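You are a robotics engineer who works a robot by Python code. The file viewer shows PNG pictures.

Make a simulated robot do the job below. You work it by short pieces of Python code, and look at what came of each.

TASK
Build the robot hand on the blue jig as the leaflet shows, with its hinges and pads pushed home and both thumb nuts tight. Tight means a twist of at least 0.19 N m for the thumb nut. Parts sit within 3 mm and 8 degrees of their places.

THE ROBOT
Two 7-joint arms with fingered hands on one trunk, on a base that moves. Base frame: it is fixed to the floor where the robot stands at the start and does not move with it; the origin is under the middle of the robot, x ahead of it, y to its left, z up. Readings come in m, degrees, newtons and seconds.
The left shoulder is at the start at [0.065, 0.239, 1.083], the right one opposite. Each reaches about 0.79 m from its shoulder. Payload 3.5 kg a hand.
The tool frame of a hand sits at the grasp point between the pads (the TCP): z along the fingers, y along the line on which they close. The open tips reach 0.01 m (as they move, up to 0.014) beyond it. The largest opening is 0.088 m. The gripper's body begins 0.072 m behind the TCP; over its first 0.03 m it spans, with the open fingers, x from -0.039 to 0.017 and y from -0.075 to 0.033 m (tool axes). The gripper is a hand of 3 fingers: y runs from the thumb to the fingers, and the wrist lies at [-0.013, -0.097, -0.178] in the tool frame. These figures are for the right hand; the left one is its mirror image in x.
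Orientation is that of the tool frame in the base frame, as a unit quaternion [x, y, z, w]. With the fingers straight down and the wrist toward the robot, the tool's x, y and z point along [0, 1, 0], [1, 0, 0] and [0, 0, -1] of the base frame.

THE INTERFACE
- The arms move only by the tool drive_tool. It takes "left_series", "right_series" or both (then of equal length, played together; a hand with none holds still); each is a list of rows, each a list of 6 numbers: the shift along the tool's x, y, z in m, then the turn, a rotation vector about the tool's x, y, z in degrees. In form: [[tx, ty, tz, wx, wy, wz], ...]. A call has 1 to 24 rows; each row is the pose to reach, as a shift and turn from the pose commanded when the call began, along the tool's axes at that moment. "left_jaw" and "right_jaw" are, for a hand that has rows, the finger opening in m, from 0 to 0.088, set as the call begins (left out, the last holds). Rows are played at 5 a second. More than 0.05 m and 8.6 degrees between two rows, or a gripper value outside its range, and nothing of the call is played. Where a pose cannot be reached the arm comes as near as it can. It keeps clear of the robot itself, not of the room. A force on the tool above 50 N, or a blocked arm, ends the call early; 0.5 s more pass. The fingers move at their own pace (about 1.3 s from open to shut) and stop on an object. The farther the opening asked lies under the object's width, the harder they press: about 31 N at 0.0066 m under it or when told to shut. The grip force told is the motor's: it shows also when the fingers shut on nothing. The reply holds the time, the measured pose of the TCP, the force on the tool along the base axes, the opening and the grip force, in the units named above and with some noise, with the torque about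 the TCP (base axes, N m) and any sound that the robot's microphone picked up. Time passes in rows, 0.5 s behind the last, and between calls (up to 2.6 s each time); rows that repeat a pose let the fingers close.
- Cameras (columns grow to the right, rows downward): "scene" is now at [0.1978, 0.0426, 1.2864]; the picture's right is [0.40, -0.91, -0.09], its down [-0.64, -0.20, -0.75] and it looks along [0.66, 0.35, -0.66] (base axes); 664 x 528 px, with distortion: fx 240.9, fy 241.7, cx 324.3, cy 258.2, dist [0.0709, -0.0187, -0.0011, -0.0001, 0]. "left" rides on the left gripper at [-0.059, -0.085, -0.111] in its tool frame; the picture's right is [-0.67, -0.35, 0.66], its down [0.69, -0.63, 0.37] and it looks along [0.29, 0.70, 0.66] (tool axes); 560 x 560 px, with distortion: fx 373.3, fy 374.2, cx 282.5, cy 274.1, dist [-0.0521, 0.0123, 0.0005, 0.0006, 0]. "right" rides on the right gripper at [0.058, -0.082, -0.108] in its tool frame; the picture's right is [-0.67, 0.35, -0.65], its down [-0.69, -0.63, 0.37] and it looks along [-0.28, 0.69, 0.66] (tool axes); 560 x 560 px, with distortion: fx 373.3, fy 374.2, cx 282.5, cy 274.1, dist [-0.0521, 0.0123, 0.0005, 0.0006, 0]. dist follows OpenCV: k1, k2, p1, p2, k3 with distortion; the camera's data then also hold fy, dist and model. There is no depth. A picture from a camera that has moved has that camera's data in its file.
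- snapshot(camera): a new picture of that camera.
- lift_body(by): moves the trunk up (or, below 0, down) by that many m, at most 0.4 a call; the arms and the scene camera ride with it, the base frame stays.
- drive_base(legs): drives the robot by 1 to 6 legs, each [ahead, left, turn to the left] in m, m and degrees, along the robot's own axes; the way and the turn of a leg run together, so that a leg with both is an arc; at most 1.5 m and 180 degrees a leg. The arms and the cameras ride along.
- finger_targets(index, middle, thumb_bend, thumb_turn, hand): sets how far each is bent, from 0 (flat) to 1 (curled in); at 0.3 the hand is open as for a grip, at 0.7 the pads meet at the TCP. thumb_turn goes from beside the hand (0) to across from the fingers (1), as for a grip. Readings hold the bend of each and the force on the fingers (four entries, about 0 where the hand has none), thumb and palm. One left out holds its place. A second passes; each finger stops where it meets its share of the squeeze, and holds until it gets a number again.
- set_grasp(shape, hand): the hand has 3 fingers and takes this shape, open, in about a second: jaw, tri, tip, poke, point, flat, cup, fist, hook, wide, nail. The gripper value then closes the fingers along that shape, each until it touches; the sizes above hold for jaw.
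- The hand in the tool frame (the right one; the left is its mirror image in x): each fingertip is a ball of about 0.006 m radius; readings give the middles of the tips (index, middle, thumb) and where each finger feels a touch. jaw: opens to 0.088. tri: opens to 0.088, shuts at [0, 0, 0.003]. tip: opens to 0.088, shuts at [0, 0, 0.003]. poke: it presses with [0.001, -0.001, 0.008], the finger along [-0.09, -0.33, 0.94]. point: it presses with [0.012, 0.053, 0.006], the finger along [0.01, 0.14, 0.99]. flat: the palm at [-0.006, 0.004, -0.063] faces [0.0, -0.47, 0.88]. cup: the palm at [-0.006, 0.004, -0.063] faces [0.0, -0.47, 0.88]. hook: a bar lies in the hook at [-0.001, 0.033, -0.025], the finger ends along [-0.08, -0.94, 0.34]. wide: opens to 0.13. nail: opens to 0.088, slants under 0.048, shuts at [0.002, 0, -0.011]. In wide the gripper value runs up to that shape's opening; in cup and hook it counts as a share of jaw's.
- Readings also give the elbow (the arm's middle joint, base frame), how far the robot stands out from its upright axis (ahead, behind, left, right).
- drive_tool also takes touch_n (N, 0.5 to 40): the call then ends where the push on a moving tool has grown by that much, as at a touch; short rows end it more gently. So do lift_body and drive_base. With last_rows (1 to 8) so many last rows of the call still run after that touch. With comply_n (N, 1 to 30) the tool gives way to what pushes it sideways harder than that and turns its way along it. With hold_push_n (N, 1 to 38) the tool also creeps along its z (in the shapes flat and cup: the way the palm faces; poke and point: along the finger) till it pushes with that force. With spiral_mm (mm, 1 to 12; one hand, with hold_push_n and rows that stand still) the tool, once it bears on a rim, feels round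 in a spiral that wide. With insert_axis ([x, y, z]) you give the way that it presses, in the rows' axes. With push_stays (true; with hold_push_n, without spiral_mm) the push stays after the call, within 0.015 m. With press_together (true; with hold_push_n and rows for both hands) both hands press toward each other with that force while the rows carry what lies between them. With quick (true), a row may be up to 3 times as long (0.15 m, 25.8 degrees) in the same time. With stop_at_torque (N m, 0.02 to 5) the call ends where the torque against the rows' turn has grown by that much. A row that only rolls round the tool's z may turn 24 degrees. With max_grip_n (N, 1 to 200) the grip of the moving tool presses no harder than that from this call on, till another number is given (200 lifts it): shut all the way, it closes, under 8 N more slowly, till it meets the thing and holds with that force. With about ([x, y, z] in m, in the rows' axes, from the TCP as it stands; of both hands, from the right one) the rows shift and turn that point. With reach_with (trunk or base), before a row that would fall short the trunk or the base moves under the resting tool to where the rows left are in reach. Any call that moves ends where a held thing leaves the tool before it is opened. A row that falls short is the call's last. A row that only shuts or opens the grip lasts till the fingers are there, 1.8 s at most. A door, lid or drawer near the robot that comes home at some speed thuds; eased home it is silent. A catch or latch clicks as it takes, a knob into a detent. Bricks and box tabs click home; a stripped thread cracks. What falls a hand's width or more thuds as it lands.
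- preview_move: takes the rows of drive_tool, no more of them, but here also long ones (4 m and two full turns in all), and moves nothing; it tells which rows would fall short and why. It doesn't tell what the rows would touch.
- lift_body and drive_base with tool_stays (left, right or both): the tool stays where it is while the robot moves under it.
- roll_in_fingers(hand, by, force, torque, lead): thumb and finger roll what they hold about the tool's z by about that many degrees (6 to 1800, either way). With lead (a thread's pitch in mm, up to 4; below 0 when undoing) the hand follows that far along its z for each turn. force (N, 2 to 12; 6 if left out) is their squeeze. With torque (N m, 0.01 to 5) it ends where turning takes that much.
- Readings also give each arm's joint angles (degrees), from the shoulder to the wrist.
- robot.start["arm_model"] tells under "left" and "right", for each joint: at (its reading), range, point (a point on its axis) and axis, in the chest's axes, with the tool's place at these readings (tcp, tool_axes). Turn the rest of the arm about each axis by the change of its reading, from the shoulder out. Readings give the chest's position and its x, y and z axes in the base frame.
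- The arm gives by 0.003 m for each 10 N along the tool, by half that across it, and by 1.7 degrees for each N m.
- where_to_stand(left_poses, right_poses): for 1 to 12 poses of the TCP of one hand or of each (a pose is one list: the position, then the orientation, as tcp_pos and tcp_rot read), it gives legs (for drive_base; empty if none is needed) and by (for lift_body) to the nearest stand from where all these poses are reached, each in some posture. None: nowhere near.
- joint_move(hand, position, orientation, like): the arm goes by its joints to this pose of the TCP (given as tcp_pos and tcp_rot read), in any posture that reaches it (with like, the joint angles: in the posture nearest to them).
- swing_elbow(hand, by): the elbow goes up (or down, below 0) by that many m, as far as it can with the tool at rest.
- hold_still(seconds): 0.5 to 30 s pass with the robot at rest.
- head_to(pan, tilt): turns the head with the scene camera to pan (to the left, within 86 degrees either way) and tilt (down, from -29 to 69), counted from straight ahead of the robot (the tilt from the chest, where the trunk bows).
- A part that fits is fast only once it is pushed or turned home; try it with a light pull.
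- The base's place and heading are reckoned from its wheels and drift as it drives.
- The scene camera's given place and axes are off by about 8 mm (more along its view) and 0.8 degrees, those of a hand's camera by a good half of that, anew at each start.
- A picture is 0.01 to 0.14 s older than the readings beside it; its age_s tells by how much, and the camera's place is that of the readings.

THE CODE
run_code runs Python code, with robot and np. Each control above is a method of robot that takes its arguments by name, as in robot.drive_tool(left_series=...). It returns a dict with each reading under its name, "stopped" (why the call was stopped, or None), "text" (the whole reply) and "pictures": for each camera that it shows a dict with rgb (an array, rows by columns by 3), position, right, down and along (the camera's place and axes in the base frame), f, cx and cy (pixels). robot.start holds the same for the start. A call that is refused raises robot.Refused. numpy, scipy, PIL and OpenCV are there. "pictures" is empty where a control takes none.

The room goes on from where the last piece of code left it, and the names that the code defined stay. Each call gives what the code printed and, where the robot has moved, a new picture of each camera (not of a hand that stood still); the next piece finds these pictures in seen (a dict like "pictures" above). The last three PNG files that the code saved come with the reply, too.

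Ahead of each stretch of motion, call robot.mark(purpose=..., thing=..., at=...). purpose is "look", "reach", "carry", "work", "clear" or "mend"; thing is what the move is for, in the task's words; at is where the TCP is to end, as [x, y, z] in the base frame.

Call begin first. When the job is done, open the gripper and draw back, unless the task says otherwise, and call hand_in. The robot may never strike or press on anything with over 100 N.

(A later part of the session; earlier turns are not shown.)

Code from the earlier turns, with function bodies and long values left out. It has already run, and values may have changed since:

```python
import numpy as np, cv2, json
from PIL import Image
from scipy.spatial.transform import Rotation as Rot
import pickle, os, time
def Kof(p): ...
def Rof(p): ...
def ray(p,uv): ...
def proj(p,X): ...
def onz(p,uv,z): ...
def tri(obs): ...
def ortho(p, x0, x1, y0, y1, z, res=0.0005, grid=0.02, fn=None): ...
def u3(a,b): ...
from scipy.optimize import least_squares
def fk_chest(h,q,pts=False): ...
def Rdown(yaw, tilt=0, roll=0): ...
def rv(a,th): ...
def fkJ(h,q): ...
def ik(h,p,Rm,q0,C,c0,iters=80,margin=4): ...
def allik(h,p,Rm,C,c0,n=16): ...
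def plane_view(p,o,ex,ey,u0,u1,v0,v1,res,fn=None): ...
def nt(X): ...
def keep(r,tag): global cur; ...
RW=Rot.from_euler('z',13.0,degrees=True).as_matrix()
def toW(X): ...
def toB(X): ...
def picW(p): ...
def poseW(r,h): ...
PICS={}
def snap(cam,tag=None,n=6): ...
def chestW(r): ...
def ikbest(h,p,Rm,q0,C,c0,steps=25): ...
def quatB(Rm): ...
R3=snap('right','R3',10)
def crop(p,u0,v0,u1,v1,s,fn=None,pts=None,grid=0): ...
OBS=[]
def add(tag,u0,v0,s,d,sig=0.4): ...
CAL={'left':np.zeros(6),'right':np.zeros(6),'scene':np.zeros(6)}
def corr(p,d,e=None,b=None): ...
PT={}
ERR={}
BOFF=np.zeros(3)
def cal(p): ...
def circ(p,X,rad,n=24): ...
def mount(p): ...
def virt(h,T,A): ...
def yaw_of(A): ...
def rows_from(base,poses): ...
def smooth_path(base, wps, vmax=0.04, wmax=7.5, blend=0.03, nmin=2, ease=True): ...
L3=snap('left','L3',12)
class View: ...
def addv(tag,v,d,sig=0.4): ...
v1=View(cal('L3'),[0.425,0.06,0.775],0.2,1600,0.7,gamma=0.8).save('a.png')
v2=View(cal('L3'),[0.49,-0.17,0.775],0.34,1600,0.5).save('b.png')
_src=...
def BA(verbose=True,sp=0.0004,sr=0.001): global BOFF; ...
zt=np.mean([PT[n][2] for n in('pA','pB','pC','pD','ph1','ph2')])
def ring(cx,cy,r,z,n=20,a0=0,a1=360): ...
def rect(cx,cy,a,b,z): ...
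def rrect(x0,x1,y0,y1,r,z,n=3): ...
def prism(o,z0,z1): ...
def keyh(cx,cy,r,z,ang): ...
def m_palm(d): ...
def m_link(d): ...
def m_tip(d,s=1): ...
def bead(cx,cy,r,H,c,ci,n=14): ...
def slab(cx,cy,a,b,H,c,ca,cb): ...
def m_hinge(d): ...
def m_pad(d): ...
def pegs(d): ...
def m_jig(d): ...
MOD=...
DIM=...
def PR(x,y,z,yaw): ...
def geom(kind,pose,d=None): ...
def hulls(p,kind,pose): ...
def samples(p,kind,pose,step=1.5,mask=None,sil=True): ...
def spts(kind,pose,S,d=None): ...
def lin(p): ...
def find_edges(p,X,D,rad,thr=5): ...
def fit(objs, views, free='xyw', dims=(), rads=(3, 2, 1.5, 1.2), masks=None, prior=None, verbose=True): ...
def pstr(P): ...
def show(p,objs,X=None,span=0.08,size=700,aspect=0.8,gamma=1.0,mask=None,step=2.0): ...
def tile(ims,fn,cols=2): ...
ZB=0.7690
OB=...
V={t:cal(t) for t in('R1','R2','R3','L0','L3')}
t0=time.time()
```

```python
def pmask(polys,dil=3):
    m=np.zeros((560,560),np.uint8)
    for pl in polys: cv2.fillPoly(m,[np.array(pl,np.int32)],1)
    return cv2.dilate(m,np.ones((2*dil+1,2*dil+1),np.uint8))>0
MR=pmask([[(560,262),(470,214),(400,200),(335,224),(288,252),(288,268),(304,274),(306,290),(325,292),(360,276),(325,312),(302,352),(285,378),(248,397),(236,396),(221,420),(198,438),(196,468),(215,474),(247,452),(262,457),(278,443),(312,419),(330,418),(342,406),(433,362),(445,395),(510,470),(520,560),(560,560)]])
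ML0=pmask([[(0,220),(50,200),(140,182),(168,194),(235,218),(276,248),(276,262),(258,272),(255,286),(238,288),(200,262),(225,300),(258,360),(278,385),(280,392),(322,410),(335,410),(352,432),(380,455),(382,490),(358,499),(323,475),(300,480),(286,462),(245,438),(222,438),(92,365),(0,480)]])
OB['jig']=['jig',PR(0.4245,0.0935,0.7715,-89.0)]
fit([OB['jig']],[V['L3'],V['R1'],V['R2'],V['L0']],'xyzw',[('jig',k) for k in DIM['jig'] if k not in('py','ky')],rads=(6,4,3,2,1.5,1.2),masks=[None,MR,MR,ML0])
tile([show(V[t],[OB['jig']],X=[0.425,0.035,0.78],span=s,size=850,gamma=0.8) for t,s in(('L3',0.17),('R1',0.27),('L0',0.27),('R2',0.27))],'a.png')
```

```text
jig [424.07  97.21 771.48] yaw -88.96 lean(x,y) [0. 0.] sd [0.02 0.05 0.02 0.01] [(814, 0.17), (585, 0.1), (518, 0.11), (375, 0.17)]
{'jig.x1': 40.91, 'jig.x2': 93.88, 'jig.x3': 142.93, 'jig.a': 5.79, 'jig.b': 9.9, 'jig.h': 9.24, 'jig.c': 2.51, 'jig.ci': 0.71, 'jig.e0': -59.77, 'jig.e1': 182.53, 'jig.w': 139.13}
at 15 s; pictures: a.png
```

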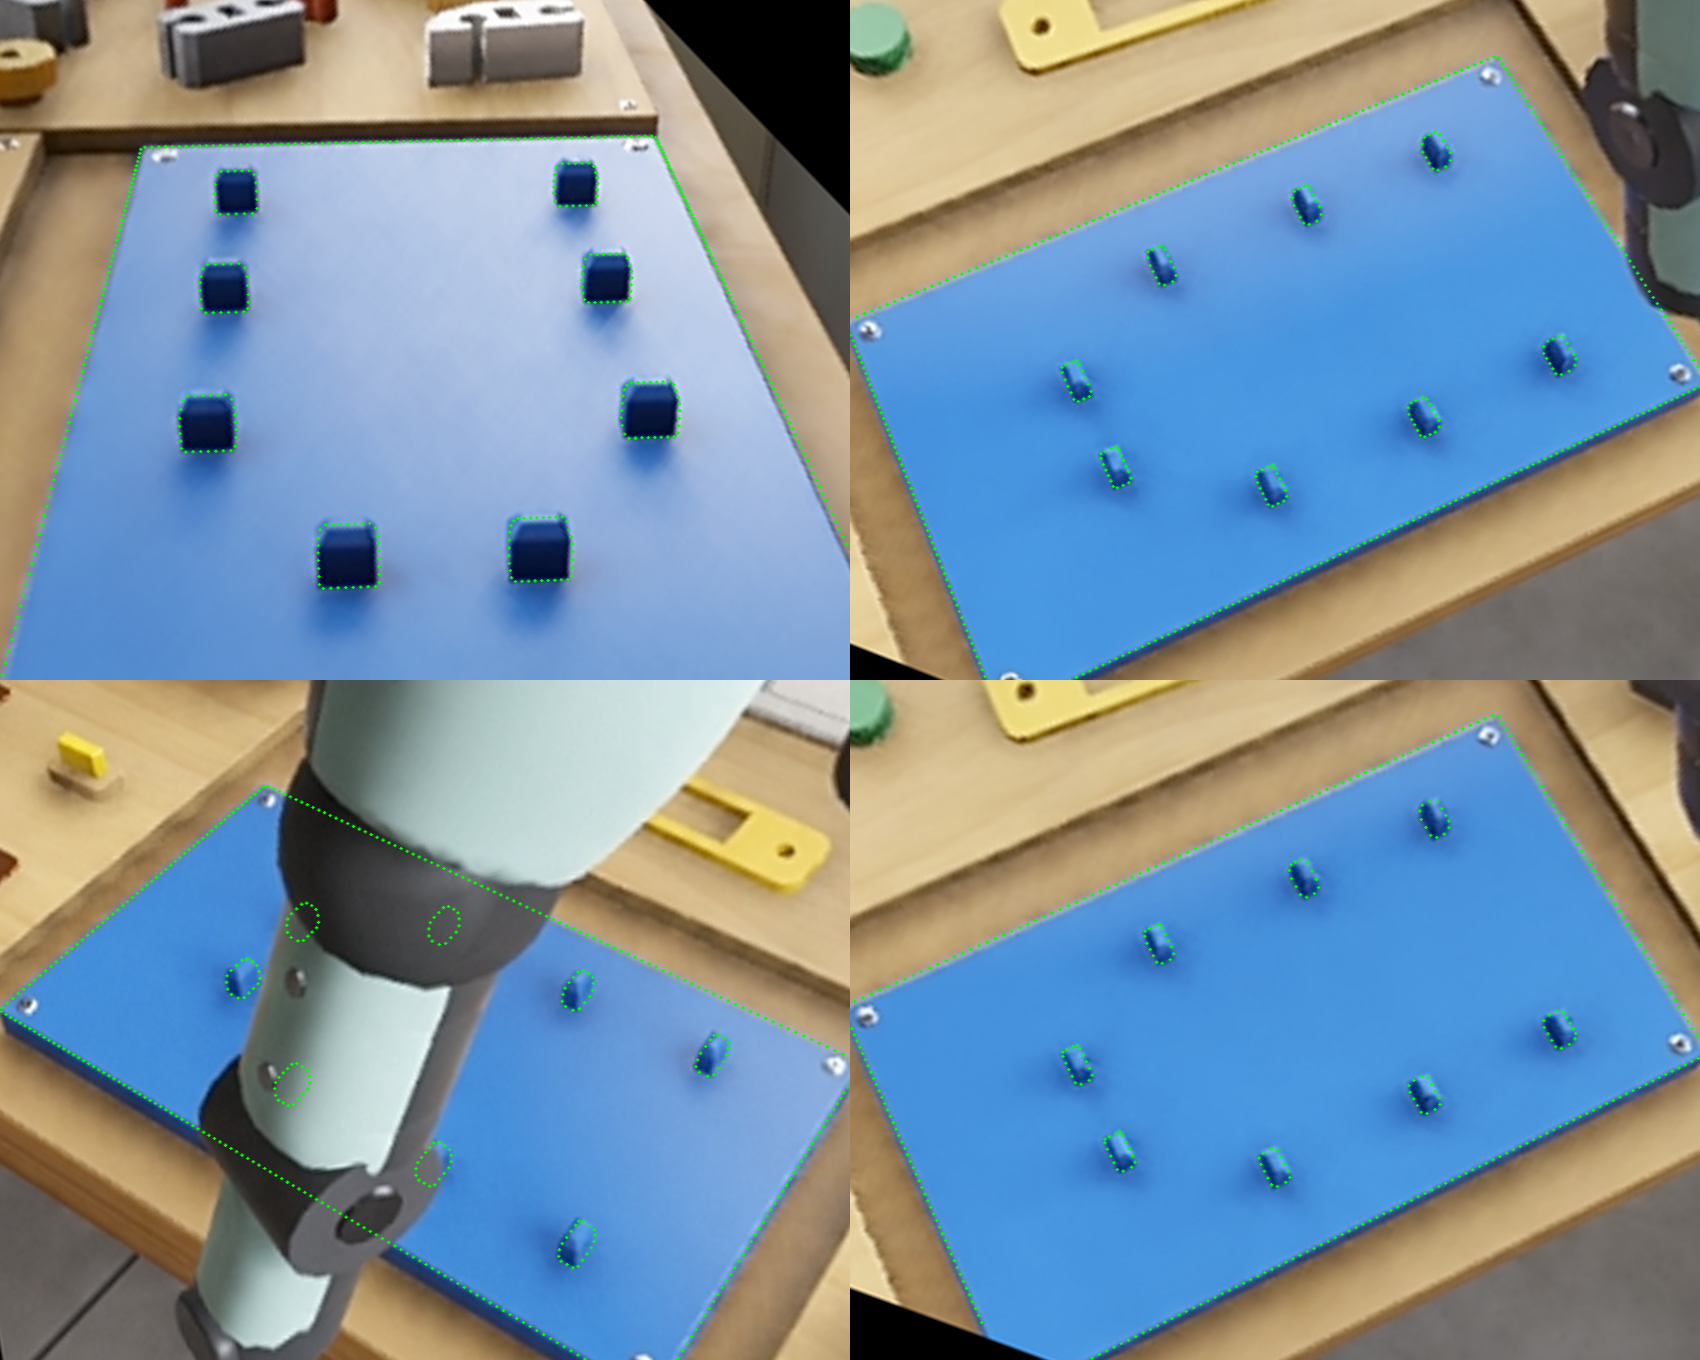

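```python
DIM['jig'].update(x1=41,x2=94,x3=143,a=6,b=10,h=10,c=3,ci=1.3)
DIM['palm'].update(H=17.8)
DIM['grey'].update(l=42,kx=13)
OB.update({'h1':['hinge',PR(0.596,-0.0615,ZB,-7)],'h2':['hinge',PR(0.622,-0.3245,ZB,-74)],'h3':['hinge',PR(0.5335,-0.2985,ZB,-3)],'h4':['hinge',PR(0.542,-0.221,ZB,3)],'h5':['hinge',PR(0.5025,-0.2125,ZB,-84)],'h6':['hinge',PR(0.4625,-0.1945,ZB,-13)],
'p1':['pad',PR(0.522,-0.2495,ZB,210)],'p2':['pad',PR(0.511,-0.341,ZB,66)]})
VV=[V[t] for t in('R3','L0','L3','R1','R0')] if 'R0' in V else [V[t] for t in('R3','L0','L3','R1')]+[cal('R0')]
MM=[MR,ML0,None,MR,MR]
def occl(p,base,me,names):
    m=np.zeros((560,560),np.uint8); d0=np.linalg.norm(me[1][0]-p['position'])
    for n in names:
        o=OB[n]
        if o is me or o[0]=='jig' or np.linalg.norm(o[1][0]-p['position'])>d0: continue
        for h in hulls(p,o[0],o[1]): cv2.fillConvexPoly(m,np.round(h).astype(np.int32),1)
    m=cv2.dilate(m,np.ones((3,3),np.uint8))>0
    return m if base is None else m|base
def MK(views,bases): return [(lambda o,p=p,b=b:occl(p,b,o,list(OB))) for p,b in zip(views,bases)]
fit([OB['w1'],OB['w2']],VV,'xyw',[('white',k) for k in DIM['white'] if k!='H'],masks=MK(VV,MM))
fit([OB['g1'],OB['g2']],VV,'xyw',[('grey',k) for k in DIM['grey'] if k!='H'],masks=MK(VV,MM))
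fit([OB['tN'],OB['tF']],VV,'xyw',[('tipN',k) for k in DIM['tipN'] if k!='H'],masks=MK(VV,MM))
fit([OB['h%d'%i] for i in range(1,7)],VV,'xyw',[('hinge',k) for k in DIM['hinge']],masks=MK(VV,MM))
fit([OB['p1'],OB['p2']],VV,'xyw',[('pad',k) for k in DIM['pad']],masks=MK(VV,MM))
al=[o for n,o in OB.items() if n not in('jig','palm')]
Image.fromarray(show(V['R3'],al,X=[0.5,-0.2,0.78],span=0.27,size=1600,aspect=0.7)).save('a.png')
Image.fromarray(show(V['L0'],al,X=[0.52,-0.22,0.78],span=0.3,size=1600,aspect=0.6,step=1.5)).save('b.png')
```

```text
white [ 606.28 -201.29  769.  ] yaw -88.10 lean(x,y) [0. 0.] sd [0.05 0.06 0.18] [(102, 0.1), (138, 0.23), (99, 0.34), (154, 0.14)]
white [ 589.59 -275.64  769.  ] yaw -16.02 lean(x,y) [0. 0.] sd [0.09 0.07 0.23] [(119, 0.22), (104, 0.19), (131, 0.22)]
{'white.l': 51.77, 'white.w': 21.78, 'white.r': 2.83, 'white.ha': 6.22, 'white.hb': 10.3, 'white.kx': 17.91, 'white.kr': 4.12}
grey [ 476.87 -150.6   769.  ] yaw 33.24 lean(x,y) [0. 0.] sd [0.05 0.05 0.27] [(33, 0.22), (146, 0.12), (146, 0.16)]
grey [ 545.89 -179.66  769.  ] yaw -38.42 lean(x,y) [0. 0.] sd [0.03 0.03 0.17] [(215, 0.14), (131, 0.16), (123, 0.18), (152, 0.24)]
{'grey.l': 41.96, 'grey.w': 21.83, 'grey.r': 3.12, 'grey.ha': 6.56, 'grey.hb': 10.48, 'grey.kx': 12.97, 'grey.kr': 4.22}
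tipN [ 393.81 -145.91  769.  ] yaw 7.80 lean(x,y) [0. 0.] sd [0.06 0.04 0.18] [(196, 0.19), (154, 0.18), (164, 0.29), (96, 0.13)]
tipF [ 591.4  -111.06  769.  ] yaw 88.68 lean(x,y) [0. 0.] sd [0.04 0.07 0.19] [(167, 0.13), (102, 0.23), (114, 0.26), (122, 0.12), (84, 0.17)]
{'tipN.w': 21.96, 'tipN.x0': -21.94, 'tipN.r': 3.07, 'tipN.a': 6.05, 'tipN.bx': 18.95, 'tipN.by': -3.71, 'tipN.x1': 25.74, 'tipN.cy': 5.2, 'tipN.ha': 6.36, 'tipN.hb': 10.5, 'tipN.kx': 14.0, 'tipN.kr': 4.17, 'tipN.px': 10.94, 'tipN.py': 3.22}
hinge [595.75 -63.28 769.  ] yaw 1.96 lean(x,y) [0. 0.] sd [0.08 0.1  0.54] [(54, 0.18), (15, 0.22), (57, 0.25), (44, 0.23)]
hinge [ 616.74 -322.93  769.  ] yaw -73.92 lean(x,y) [0. 0.] sd [0.2  0.14 1.02] [(46, 0.34), (8, 0.47), (15, 0.16), (45, 0.38)]
hinge [ 530.98 -298.04  769.  ] yaw -3.14 lean(x,y) [0. 0.] sd [0.07 0.07 0.36] [(24, 0.25), (46, 0.29), (21, 0.3), (42, 0.16), (43, 0.26)]
hinge [ 540.08 -220.78  769.  ] yaw 4.71 lean(x,y) [0. 0.] sd [0.07 0.05 0.32] [(77, 0.22), (46, 0.23), (29, 0.27), (41, 0.32)]
hinge [ 500.73 -211.78  769.  ] yaw -82.65 lean(x,y) [0. 0.] sd [0.1  0.08 0.63] [(53, 0.29), (16, 0.35), (1, 0.0), (58, 0.21)]
hinge [ 460.17 -194.1   769.  ] yaw -12.14 lean(x,y) [0. 0.] sd [0.07 0.05 0.3 ] [(46, 0.17), (48, 0.16), (38, 0.12), (8, 0.14), (25, 0.15)]
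{'hinge.d': 22.23, 'hinge.r': 3.82, 'hinge.H': 19.38, 'hinge.c': 2.04, 'hinge.ci': 0.81, 'hinge.t': 3.15}
pad [ 520.04 -248.32  769.  ] yaw -150.87 lean(x,y) [0. 0.] sd [0.07 0.09 0.25] [(107, 0.16), (53, 0.13), (35, 0.23), (30, 0.2), (55, 0.24)]
pad [ 509.48 -340.65  769.  ] yaw 61.40 lean(x,y) [0. 0.] sd [0.12 0.11 0.47] [(64, 0.19), (41, 0.34), (46, 0.18), (51, 0.1)]
{'pad.r': 3.92, 'pad.H': 20.36, 'pad.c': 1.82, 'pad.ci': 1.42, 'pad.y0': 8.77, 'pad.t': 5.42, 'pad.l': 27.1, 'pad.cx': -0.13}
at 15 s; pictures: a.png, b.png
```

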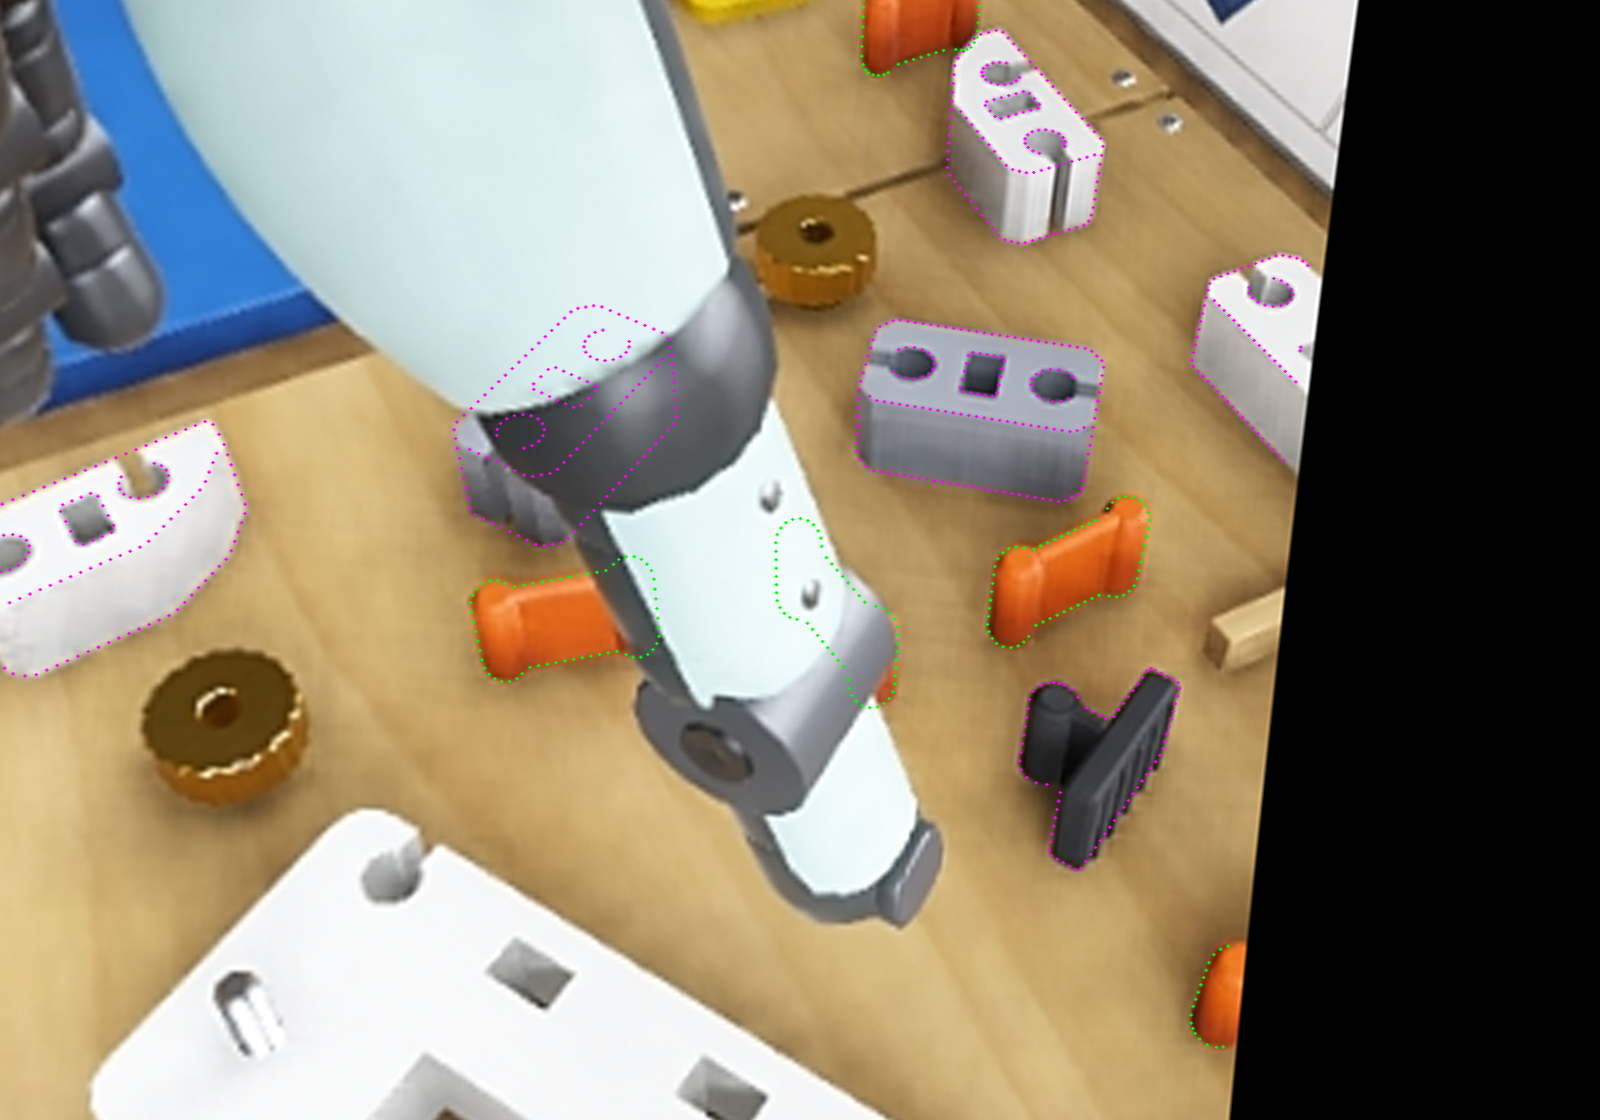

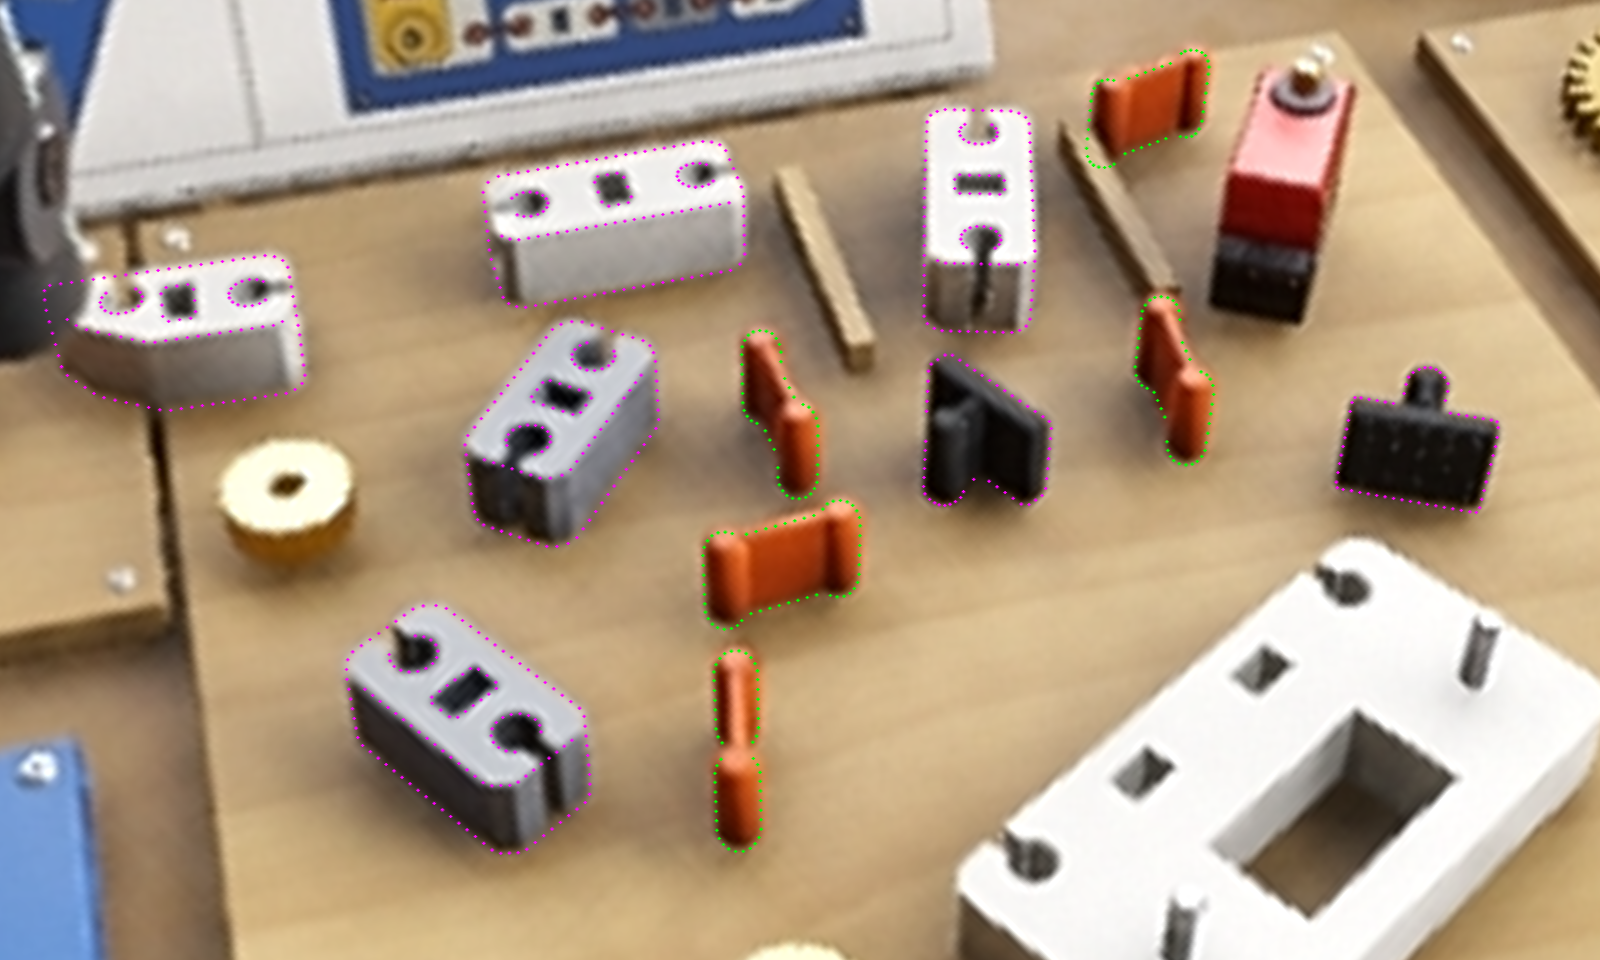

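```python
DIM['white'].update(l=52,w=22,r=3,ha=6.5,hb=10.5,kx=18,kr=4.25); DIM['grey'].update(l=42,w=22,r=3,ha=6.5,hb=10.5,kx=13,kr=4.25); DIM['tipN'].update(w=22,x0=-22,r=3,a=6,x1=26,ha=6.5,hb=10.5,kx=14,kr=4.25,px=11,py=3)
robot.mark(purpose='reach',thing='palm',at=list(toB([0.424,-0.280,0.776])))
r=keep(robot.set_grasp(shape='wide',hand='right'),'wide')
def rep(r,h='right'):
    T,A=poseW(r,h)
    print('t',r['time'],'stop:',r['stopped'],'| tcp',(T*1000).round(1),'yaw %.2f'%yaw_of(A),'lean',np.degrees(A[:2,2]).round(2),'F',(np.array(r[h+'_wrist_force'])@RW).round(1),'M',(np.array(r[h+'_wrist_torque'])@RW).round(2),'w',r[h+'_width'],'grip',r[h+'_grip_force'],'\n   ff',r[h+'_finger forces'],'tips',(np.array(r[h+'_fingertips'])*1000).round(1).tolist(),'q',r[h+'_joint angles'])
    std={'stopped','text','time','pictures','trunk travel left (down, up)','robot x, y, heading','stands out','chest position','chest axes','head pan, tilt'}|{a+'_'+b for a in('left','right') for b in('tcp_pos','tcp_rot','wrist_force','wrist_torque','width','grip_force','shape','bend','finger forces','fingertips','joint angles','elbow')}
    ex={k:v for k,v in r.items() if k not in std}
    if ex: print('   extra',ex)
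rep(r)
```

```text
t 15.8 stop: None | tcp [ 426.1 -266.2  889.1] yaw 118.07 lean [ 0.02 -0.11] F [-0.1  0.3 -0.4] M [ 0.01 -0.   -0.01] w 0.1282 grip 0.1 
   ff [0.1, 0.0, 0.1, 0.1, 0.0, 0.1] tips [[5.7, 70.0, -11.1], [-9.7, 69.6, -9.3], [-1.5, -69.6, -12.5]] q [42.8, 61.1, -36.5, 92.4, 141.2, -108.7, -51.8]
at 16 s; pictures: scene, right
```

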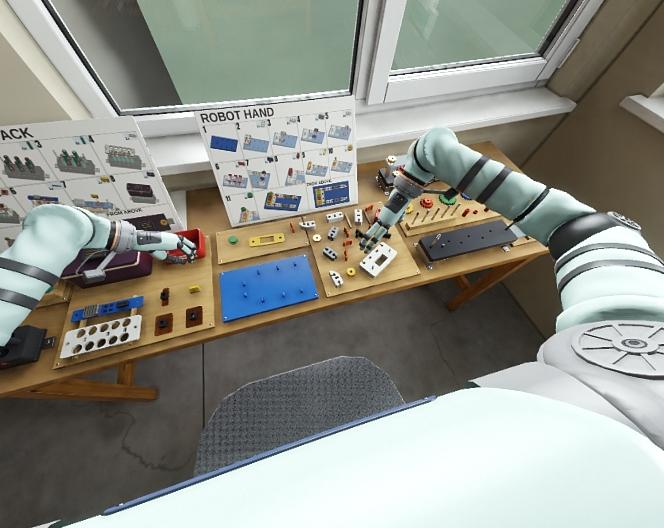

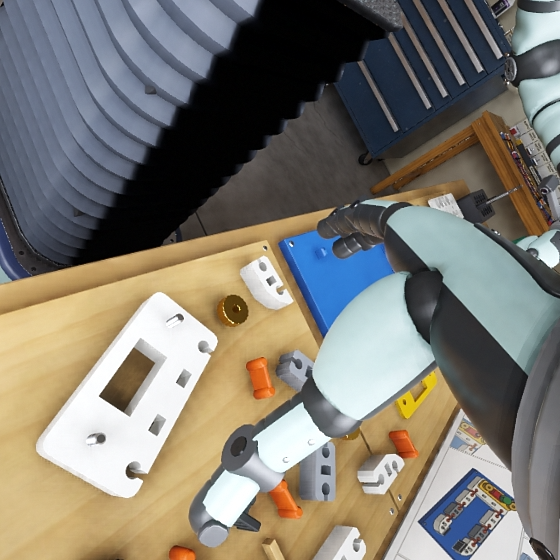

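```python
R4=snap('right','R4'); L4=snap('left','L4')
for p in(R3,R4,L3,L4): m=mount(p); print(m[0],Rot.from_matrix(m[1]).as_rotvec(degrees=True),p['position'],p['tcp'][0])
for h in('left','right'):
    p=picW(robot.start['pictures'][h]); p['tcp']=poseW(robot.start,h); m=mount(p); print(h,m[0],Rot.from_matrix(m[1]).as_rotvec(degrees=True))
def go(wps,h='right',jaw=None,tag='',vmax=0.04,wmax=7.5,blend=0.03,hold=0,base=None,nmin=2,ease=True,**kw):
    base=base or poseW(cur,h)
    pl=smooth_path(base,wps,vmax,wmax,blend,nmin,ease); pl+= [pl[-1]]*hold
    r=None
    chunks=[pl] if len(pl)<=24 else [pl[:len(pl)//2],pl[len(pl)//2:]]
    for ch in chunks:
        a={h+'_series':rows_from(base,ch)}
        if jaw is not None: a[h+'_jaw']=float(jaw)
        pv=robot.preview_move(**{h+'_series':a[h+'_series']})
        if not pv['text'].startswith('every row is in reach'): print('PREVIEW',pv['text']); raise RuntimeError('out of reach')
        r=keep(robot.drive_tool(**a,**kw),tag); base=ch[-1]
        if r['stopped']: break
    rep(r,h); return r
def at(o,x=0,y=0,z=0): T,A=o[1] if isinstance(o[0],str) else o; return T+A@np.array([x,y,z])*1e-3
def oyaw(o): A=o[1][1] if isinstance(o[0],str) else o[1]; return np.degrees(np.arctan2(A[1,0],A[0,0]))
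G=at(OB['palm'],-19.2,0,0); G[2]=0.7750; AG=Rdown(oyaw(OB['palm'])+90); print(G)
r=go([(G+[0,0,0.04],AG),(G,AG)],tag='to palm',vmax=0.025)
```

```text
[ 0.0577 -0.0835 -0.1087] [-41.5582  46.842  130.8462] [ 0.4144 -0.3664  0.9981] [ 0.426  -0.2657  0.8892]
[ 0.0587 -0.083  -0.11  ] [-41.4568  46.9612 130.8485] [ 0.4134 -0.3668  0.9993] [ 0.4261 -0.2662  0.8891]
[-0.0592 -0.0838 -0.1094] [ -41.5627  -46.8485 -130.6847] [0.4286 0.2999 0.9409] [0.501  0.2111 0.844 ]
[-0.0583 -0.0841 -0.1118] [ -41.408   -46.7535 -130.7491] [0.4301 0.3005 0.9427] [0.5016 0.2111 0.8435]
left [-0.0598 -0.0859 -0.1102] [ -41.6245  -46.8365 -130.8267]
right [ 0.0583 -0.0836 -0.1084] [-41.5365  46.9422 130.7035]
[ 0.4242 -0.2801  0.775 ]
t 17.5 stop: None | tcp [ 420.  -281.6  777. ] yaw 121.41 lean [-0.15  0.21] F [-1.1  0.1  0.5] M [-0.02  0.04  0.  ] w 0.1296 grip 0.1 
   ff [0.0, 0.1, 0.1, 0.1, 0.0, 0.0] tips [[4.5, 70.5, -12.1], [-9.1, 71.1, -10.5], [0.1, -70.8, -13.2]] q [36.1, 50.7, -37.3, 78.0, 129.5, -106.6, -68.8]
   extra {"right joints allow a turn about the tool's z of": [210.0, -160.0]}
at 18 s; pictures: scene, right
```

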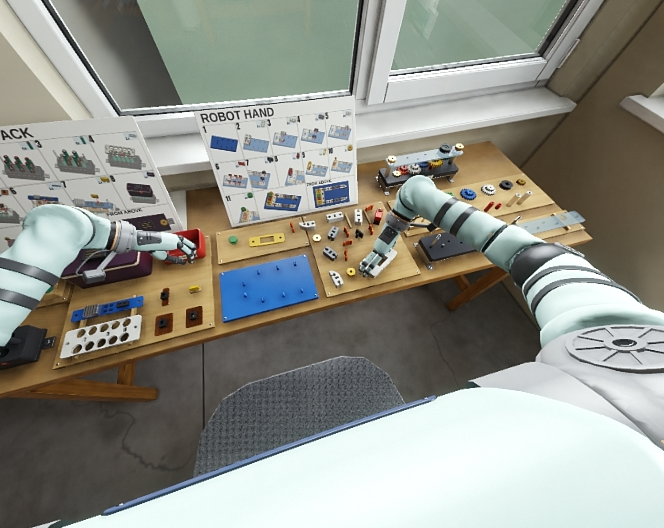

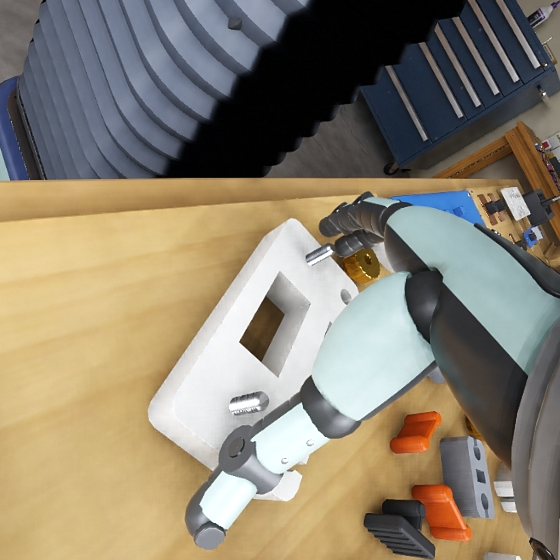

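```python
R5=snap('right','R5'); L5=snap('left','L5')
print(mount(R5)[0],R5['position'],mount(L5)[0],L5['position'])
def camfit(p,objs,mask=None,rads=(6,4,2.5,1.5,1.2),sp=0.003,sr=0.006,verbose=True):
    # refine the camera pose against known objects
    x=np.zeros(6)
    def cam(x): return corr(p,np.zeros(6),np.r_[x[:3],x[3:]]*1e-3)
    lin(p)
    for rad in rads:
        q=cam(x); XX=[];E=[];N=[];Wt=[]
        for o in objs:
            S=samples(q,o[0],o[1],mask=mask(o) if callable(mask) else mask)
            if len(S[0])==0: continue
            X,D=spts(o[0],o[1],S); e,n,w=find_edges(q,X,D,rad); XX.append(X);E.append(e);N.append(n);Wt.append(w*np.sqrt(S[3]))
        X,e,n,w=map(np.concatenate,(XX,E,N,Wt))
        f=lambda x:np.r_[((proj(cam(x),X)-e)*n).sum(1)*w/0.3,x[:3]*1e-3/sp,x[3:]*1e-3/sr]
        s=least_squares(f,x,loss='cauchy',f_scale=max(1,rad/1.2),max_nfev=20); x=s.x
    if verbose: print('cam shift mm',x[:3].round(2),'mrad',x[3:].round(2),'n',int((w>0).sum()),'med %.2f'%np.median(abs(((proj(cam(x),X)-e)*n).sum(1))[w>0]))
    return cam(x)
MRW=pmask([[(560,262),(470,214),(400,200),(360,190),(318,220),(320,236),(335,255),(352,258),(385,245),(385,272),(330,315),(310,375),(300,394),(245,428),(222,440),(218,470),(190,500),(186,540),(215,552),(260,495),(330,440),(360,425),(433,362),(445,395),(510,470),(520,560),(560,560)]])
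near=[OB[k] for k in('palm','g2','h4','h5','h6','p1')]
c3=camfit(cal('R3'),near+[OB['tN'],OB['tF']],MR); c4=camfit(cal('R4'),near+[OB['tN'],OB['tF']],MRW); c5=camfit(cal('R5'),near,MRW)
for c,p in((c3,R3),(c4,R4),(c5,R5)):
    T,A=p['tcp']; print(c['position'],A.T@(c['position']-T),Rot.from_matrix(A.T@Rof(c)).as_rotvec(degrees=True))
tile([show(c5,near,X=[0.44,-0.28,0.78],span=0.17,size=1000,mask=MRW),View(cal('L5'),G,0.16,700,1.1).im],'a.png')
```

```text
[ 0.0544 -0.082  -0.1065] [ 0.4166 -0.3804  0.8832] [-0.0583 -0.0842 -0.1118] [0.43   0.3008 0.9424]
cam shift mm [ 0.31 -0.01  0.31] mrad [-0.03  1.38  0.08] n 1690 med 0.09
cam shift mm [ 1.41 -0.12 -1.12] mrad [ 0.37 -0.01  0.1 ] n 1560 med 0.09
cam shift mm [ 0.21 -0.87  0.37] mrad [2.15 1.84 2.33] n 1415 med 0.17
[ 0.4165 -0.3763  1.0086] [ 0.0605 -0.0933 -0.1192] [-41.578   46.4095 130.6476]
[ 0.4167 -0.3769  1.0084] [ 0.0605 -0.0934 -0.1191] [-41.5961  46.4545 130.6476]
[ 0.4193 -0.3911  0.8938] [ 0.0577 -0.0925 -0.1172] [-41.547   46.4259 130.5504]
at 18 s; pictures: a.png
```

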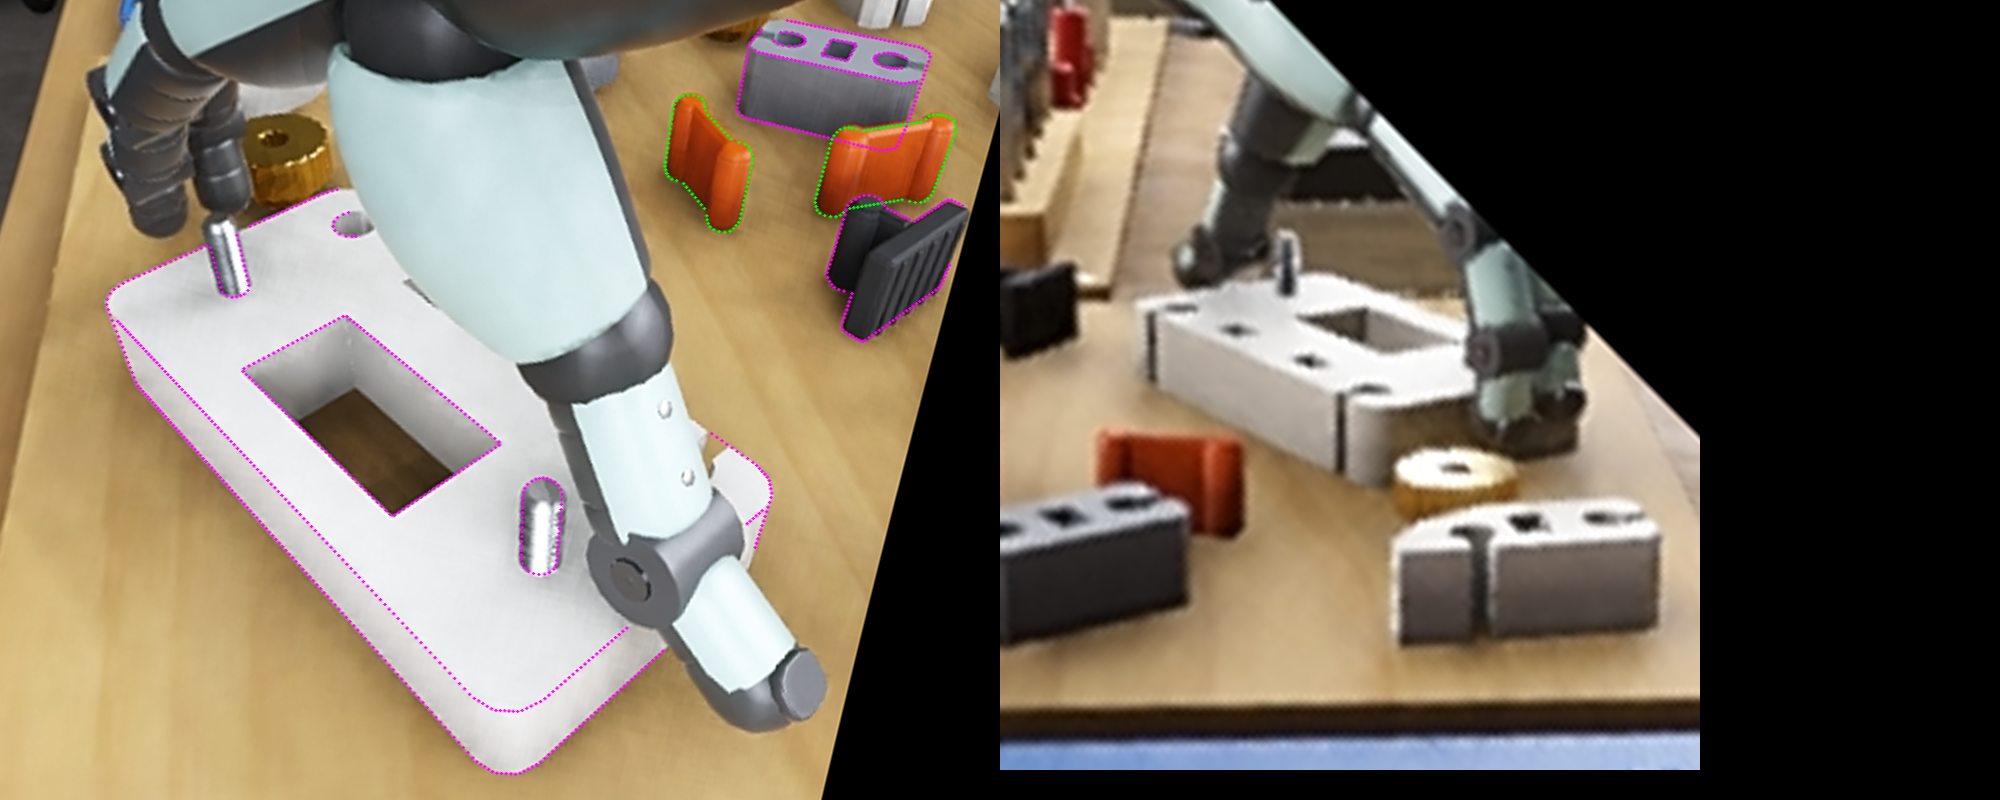

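```python
T,A=R3['tcp']; MT={'right':(A.T@(c3['position']-T),A.T@Rof(c3))}
def tcp_from(c,h='right'):
    t,M=MT[h]; A=Rof(c)@M.T; return c['position']-A@t,A
now=tcp_from(c5); print(now[0],yaw_of(now[1]))
r=go([(G,AG)],base=now,jaw=0.09,max_grip_n=15,hold=2,tag='grip palm')
```

```text
[ 0.4218 -0.2795  0.775 ] 121.5076869344242
t 18.8 stop: None | tcp [ 424.8 -282.3  776.3] yaw 121.41 lean [-0.15  0.21] F [ 0.6 -0.4  4.2] M [ 0.07  0.08 -0.04] w 0.1078 grip 7.3 
   ff [3.8, 2.0, 0.0, 0.0, 6.3, 0.0] tips [[4.9, 60.3, -4.2], [-8.8, 59.4, -1.9], [-0.2, -62.5, -5.8]] q [36.8, 50.3, -37.3, 76.7, 129.9, -107.1, -69.0]
   extra {'left_mean force': [0.22, -0.15, 0.37], 'right_mean force': [-0.25, 0.13, 2.88], 'right_touch': [[0.0059, 0.0548, -0.0098], [-0.0092, 0.0541, -0.0015], [0.0004, -0.0555, -0.0106]], "right joints allow a turn about the tool's z of": [210.0, -160.0]}
at 19 s; pictures: scene, right
```

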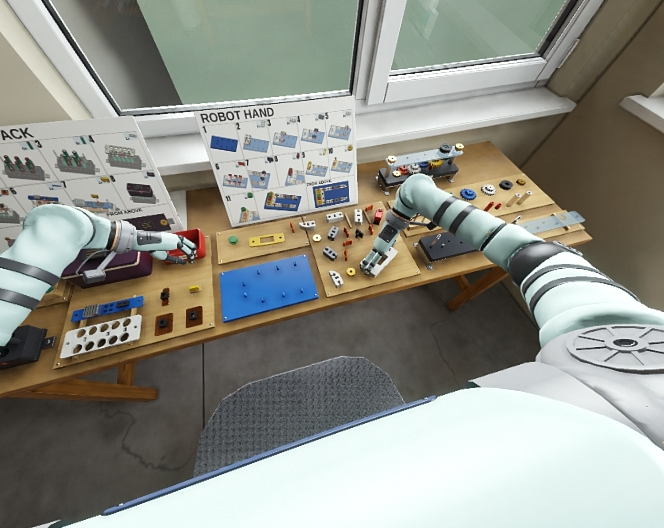

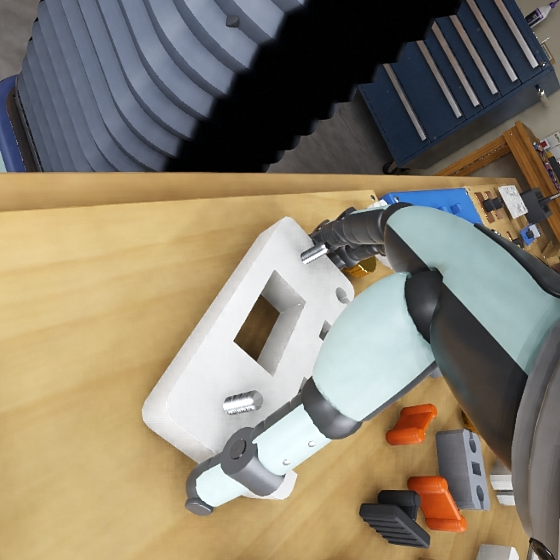

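```python
def camat(p,pose,h='right'):
    q=dict(p); t,M=MT[h]; T,A=pose; q['position']=T+A@t; q['right'],q['down'],q['along']=(A@M).T; return q
def inv(P): return (-P[1].T@P[0],P[1].T)
def mul(P,Q): return (P[0]+P[1]@Q[0],P[1]@Q[1])
MRP=pmask([[(560,262),(470,214),(400,200),(350,205),(315,228),(330,245),(340,268),(385,245),(385,272),(330,315),(310,375),(300,394),(245,428),(222,440),(218,460),(186,480),(186,510),(205,518),(250,495),(330,440),(360,425),(433,362),(445,395),(510,470),(520,560),(560,560)]])
R6=snap('right','R6'); c6=camfit(camat(R6,poseW(cur,'right')),near[1:],MRP,sp=0.001,sr=0.001)
now=tcp_from(c6); print(now[0],yaw_of(now[1]))
fit([OB['palm']],[c6],'xyzuvw',masks=[MRP])
INH=mul(inv(now),OB['palm'][1]); print(INH[0],INH[1])
JP=OB['jig'][1]
def jigpose(x,y,z=0,yaw=0): return mul(JP,PR(x*1e-3,y*1e-3,z*1e-3,yaw))
tgt=mul(jigpose(0,0,15),inv(INH)); print(tgt[0],yaw_of(tgt[1]))
robot.mark(purpose='carry',thing='palm',at=list(toB(tgt[0]-[0,0,0.015])))
up=now[0]+[0,0,0.045]
r=go([(now[0]+[0,0,0.03],now[1]),(now[0]+[0,0.03,0.06],Rdown(108)),(tgt[0]+[0,-0.03,0.045],Rdown(12)),(tgt[0]+[0,0,0.02],tgt[1]),tgt],base=now,tag='carry palm',vmax=0.03,blend=0.02)
```

```text
cam shift mm [0.68 1.59 0.15] mrad [ 0.15 -0.06 -0.39] n 631 med 0.19
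[ 0.4255 -0.2807  0.7765] 121.38865008306291
palm [ 441.99 -271.15  769.46] yaw 31.35 lean(x,y) [-0.83  1.6 ] sd [0.03 0.07 0.08 0.06 0.06 0.03] [(642, 0.18)]
[-0.019  -0.0005  0.007 ] [[-1.     -0.0006 -0.0019]
 [-0.0007  0.9994  0.0359]
 [ 0.0018  0.0359 -0.9994]]
[0.4239 0.1162 0.7935] 1.0774281622123996
t 23.1 stop: None | tcp [425.3 115.7 790.8] yaw 0.81 lean [ 2.17 -0.31] F [-0.6  1.8  1.7] M [-0.06  0.06 -0.02] w 0.1034 grip 15.3 
   ff [8.4, 6.0, 0.1, 0.1, 14.8, 0.1] tips [[5.5, 59.5, -2.6], [-10.0, 58.0, -1.2], [1.0, -59.8, -4.2]] q [43.8, -3.0, -60.9, 82.7, 27.7, -107.1, 106.3]
   extra {'right_touch': [[0.0051, 0.0549, -0.0058], [-0.0101, 0.0535, -0.0007], [0.0011, -0.0556, -0.0089]], "right joints allow a turn about the tool's z of": [10.0, -150.0]}
at 23 s; pictures: scene, right
```

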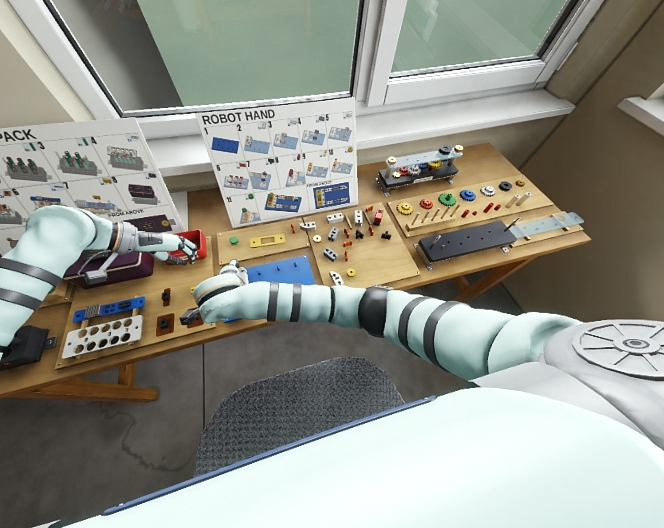

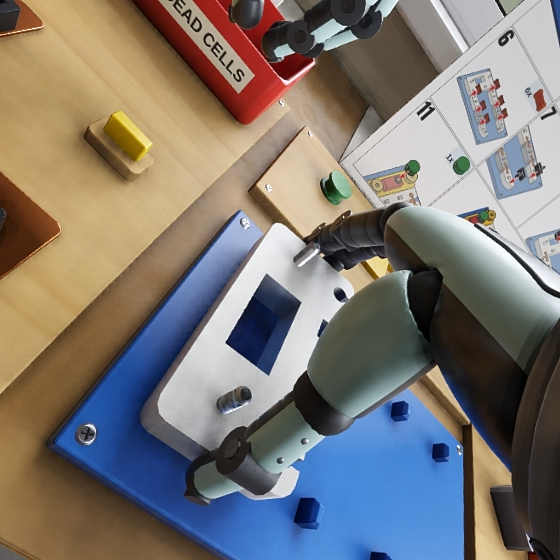

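```python
R7=snap('right','R7'); L7=snap('left','L7')
def hullmask(p,objs,base=None,dil=2):
    m=np.zeros((560,560),np.uint8)
    for o in objs:
        for h in hulls(p,o[0],o[1]): cv2.fillConvexPoly(m,np.round(h).astype(np.int32),1)
    m=cv2.dilate(m,np.ones((2*dil+1,2*dil+1),np.uint8))>0
    return m if base is None else m|base
def reuse(p,c):
    q=dict(p)
    for k in('position','right','down','along'): q[k]=c[k]
    return q
OB['palm'][1]=mul(poseW(cur,'right'),INH)
c7=camat(R7,poseW(cur,'right')); cL=reuse(L7,V['L3'])
c7=camfit(c7,[OB['jig']],hullmask(c7,[OB['palm']],MRP,5),sp=0.002,sr=0.002)
cL=camfit(cL,[OB['jig']],hullmask(cL,[OB['palm']],None,5),sp=0.001,sr=0.002)
now=tcp_from(c7); print(now[0],yaw_of(now[1]),np.degrees(now[1][:2,2]))
OB['palm'][1]=mul(now,INH)
fit([OB['palm']],[c7,cL],'xyzuvw',masks=[MRP,None],rads=(6,4,2.5,1.5,1.2))
print('in jig',pstr(mul(inv(JP),OB['palm'][1])))
tile([show(c7,[OB['palm'],OB['jig']],X=[0.425,0.10,0.785],span=0.2,size=950,aspect=0.9,mask=MRP),show(cL,[OB['palm'],OB['jig']],X=[0.425,0.10,0.785],span=0.17,size=950,aspect=0.9)],'a.png')
```

```text
cam shift mm [ 1.38  1.37 -1.57] mrad [-2.85 -6.32 -2.17] n 633 med 0.11
cam shift mm [-5.38  1.98  1.57] mrad [  0.02 -18.39   6.71] n 395 med 0.31
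[0.4273 0.1165 0.79  ] 0.6967161353691879 [ 2.5267 -0.4809]
palm [425.65  95.64 783.36] yaw -89.44 lean(x,y) [-1.51  8.24] sd [0.02 0.02 0.02 0.03 0.03 0.03] [(824, 0.25), (825, 0.22)]
in jig [ 1.6   1.54 11.88] yaw -0.47 lean(x,y) [-8.27 -1.36]
at 23 s; pictures: a.png
```

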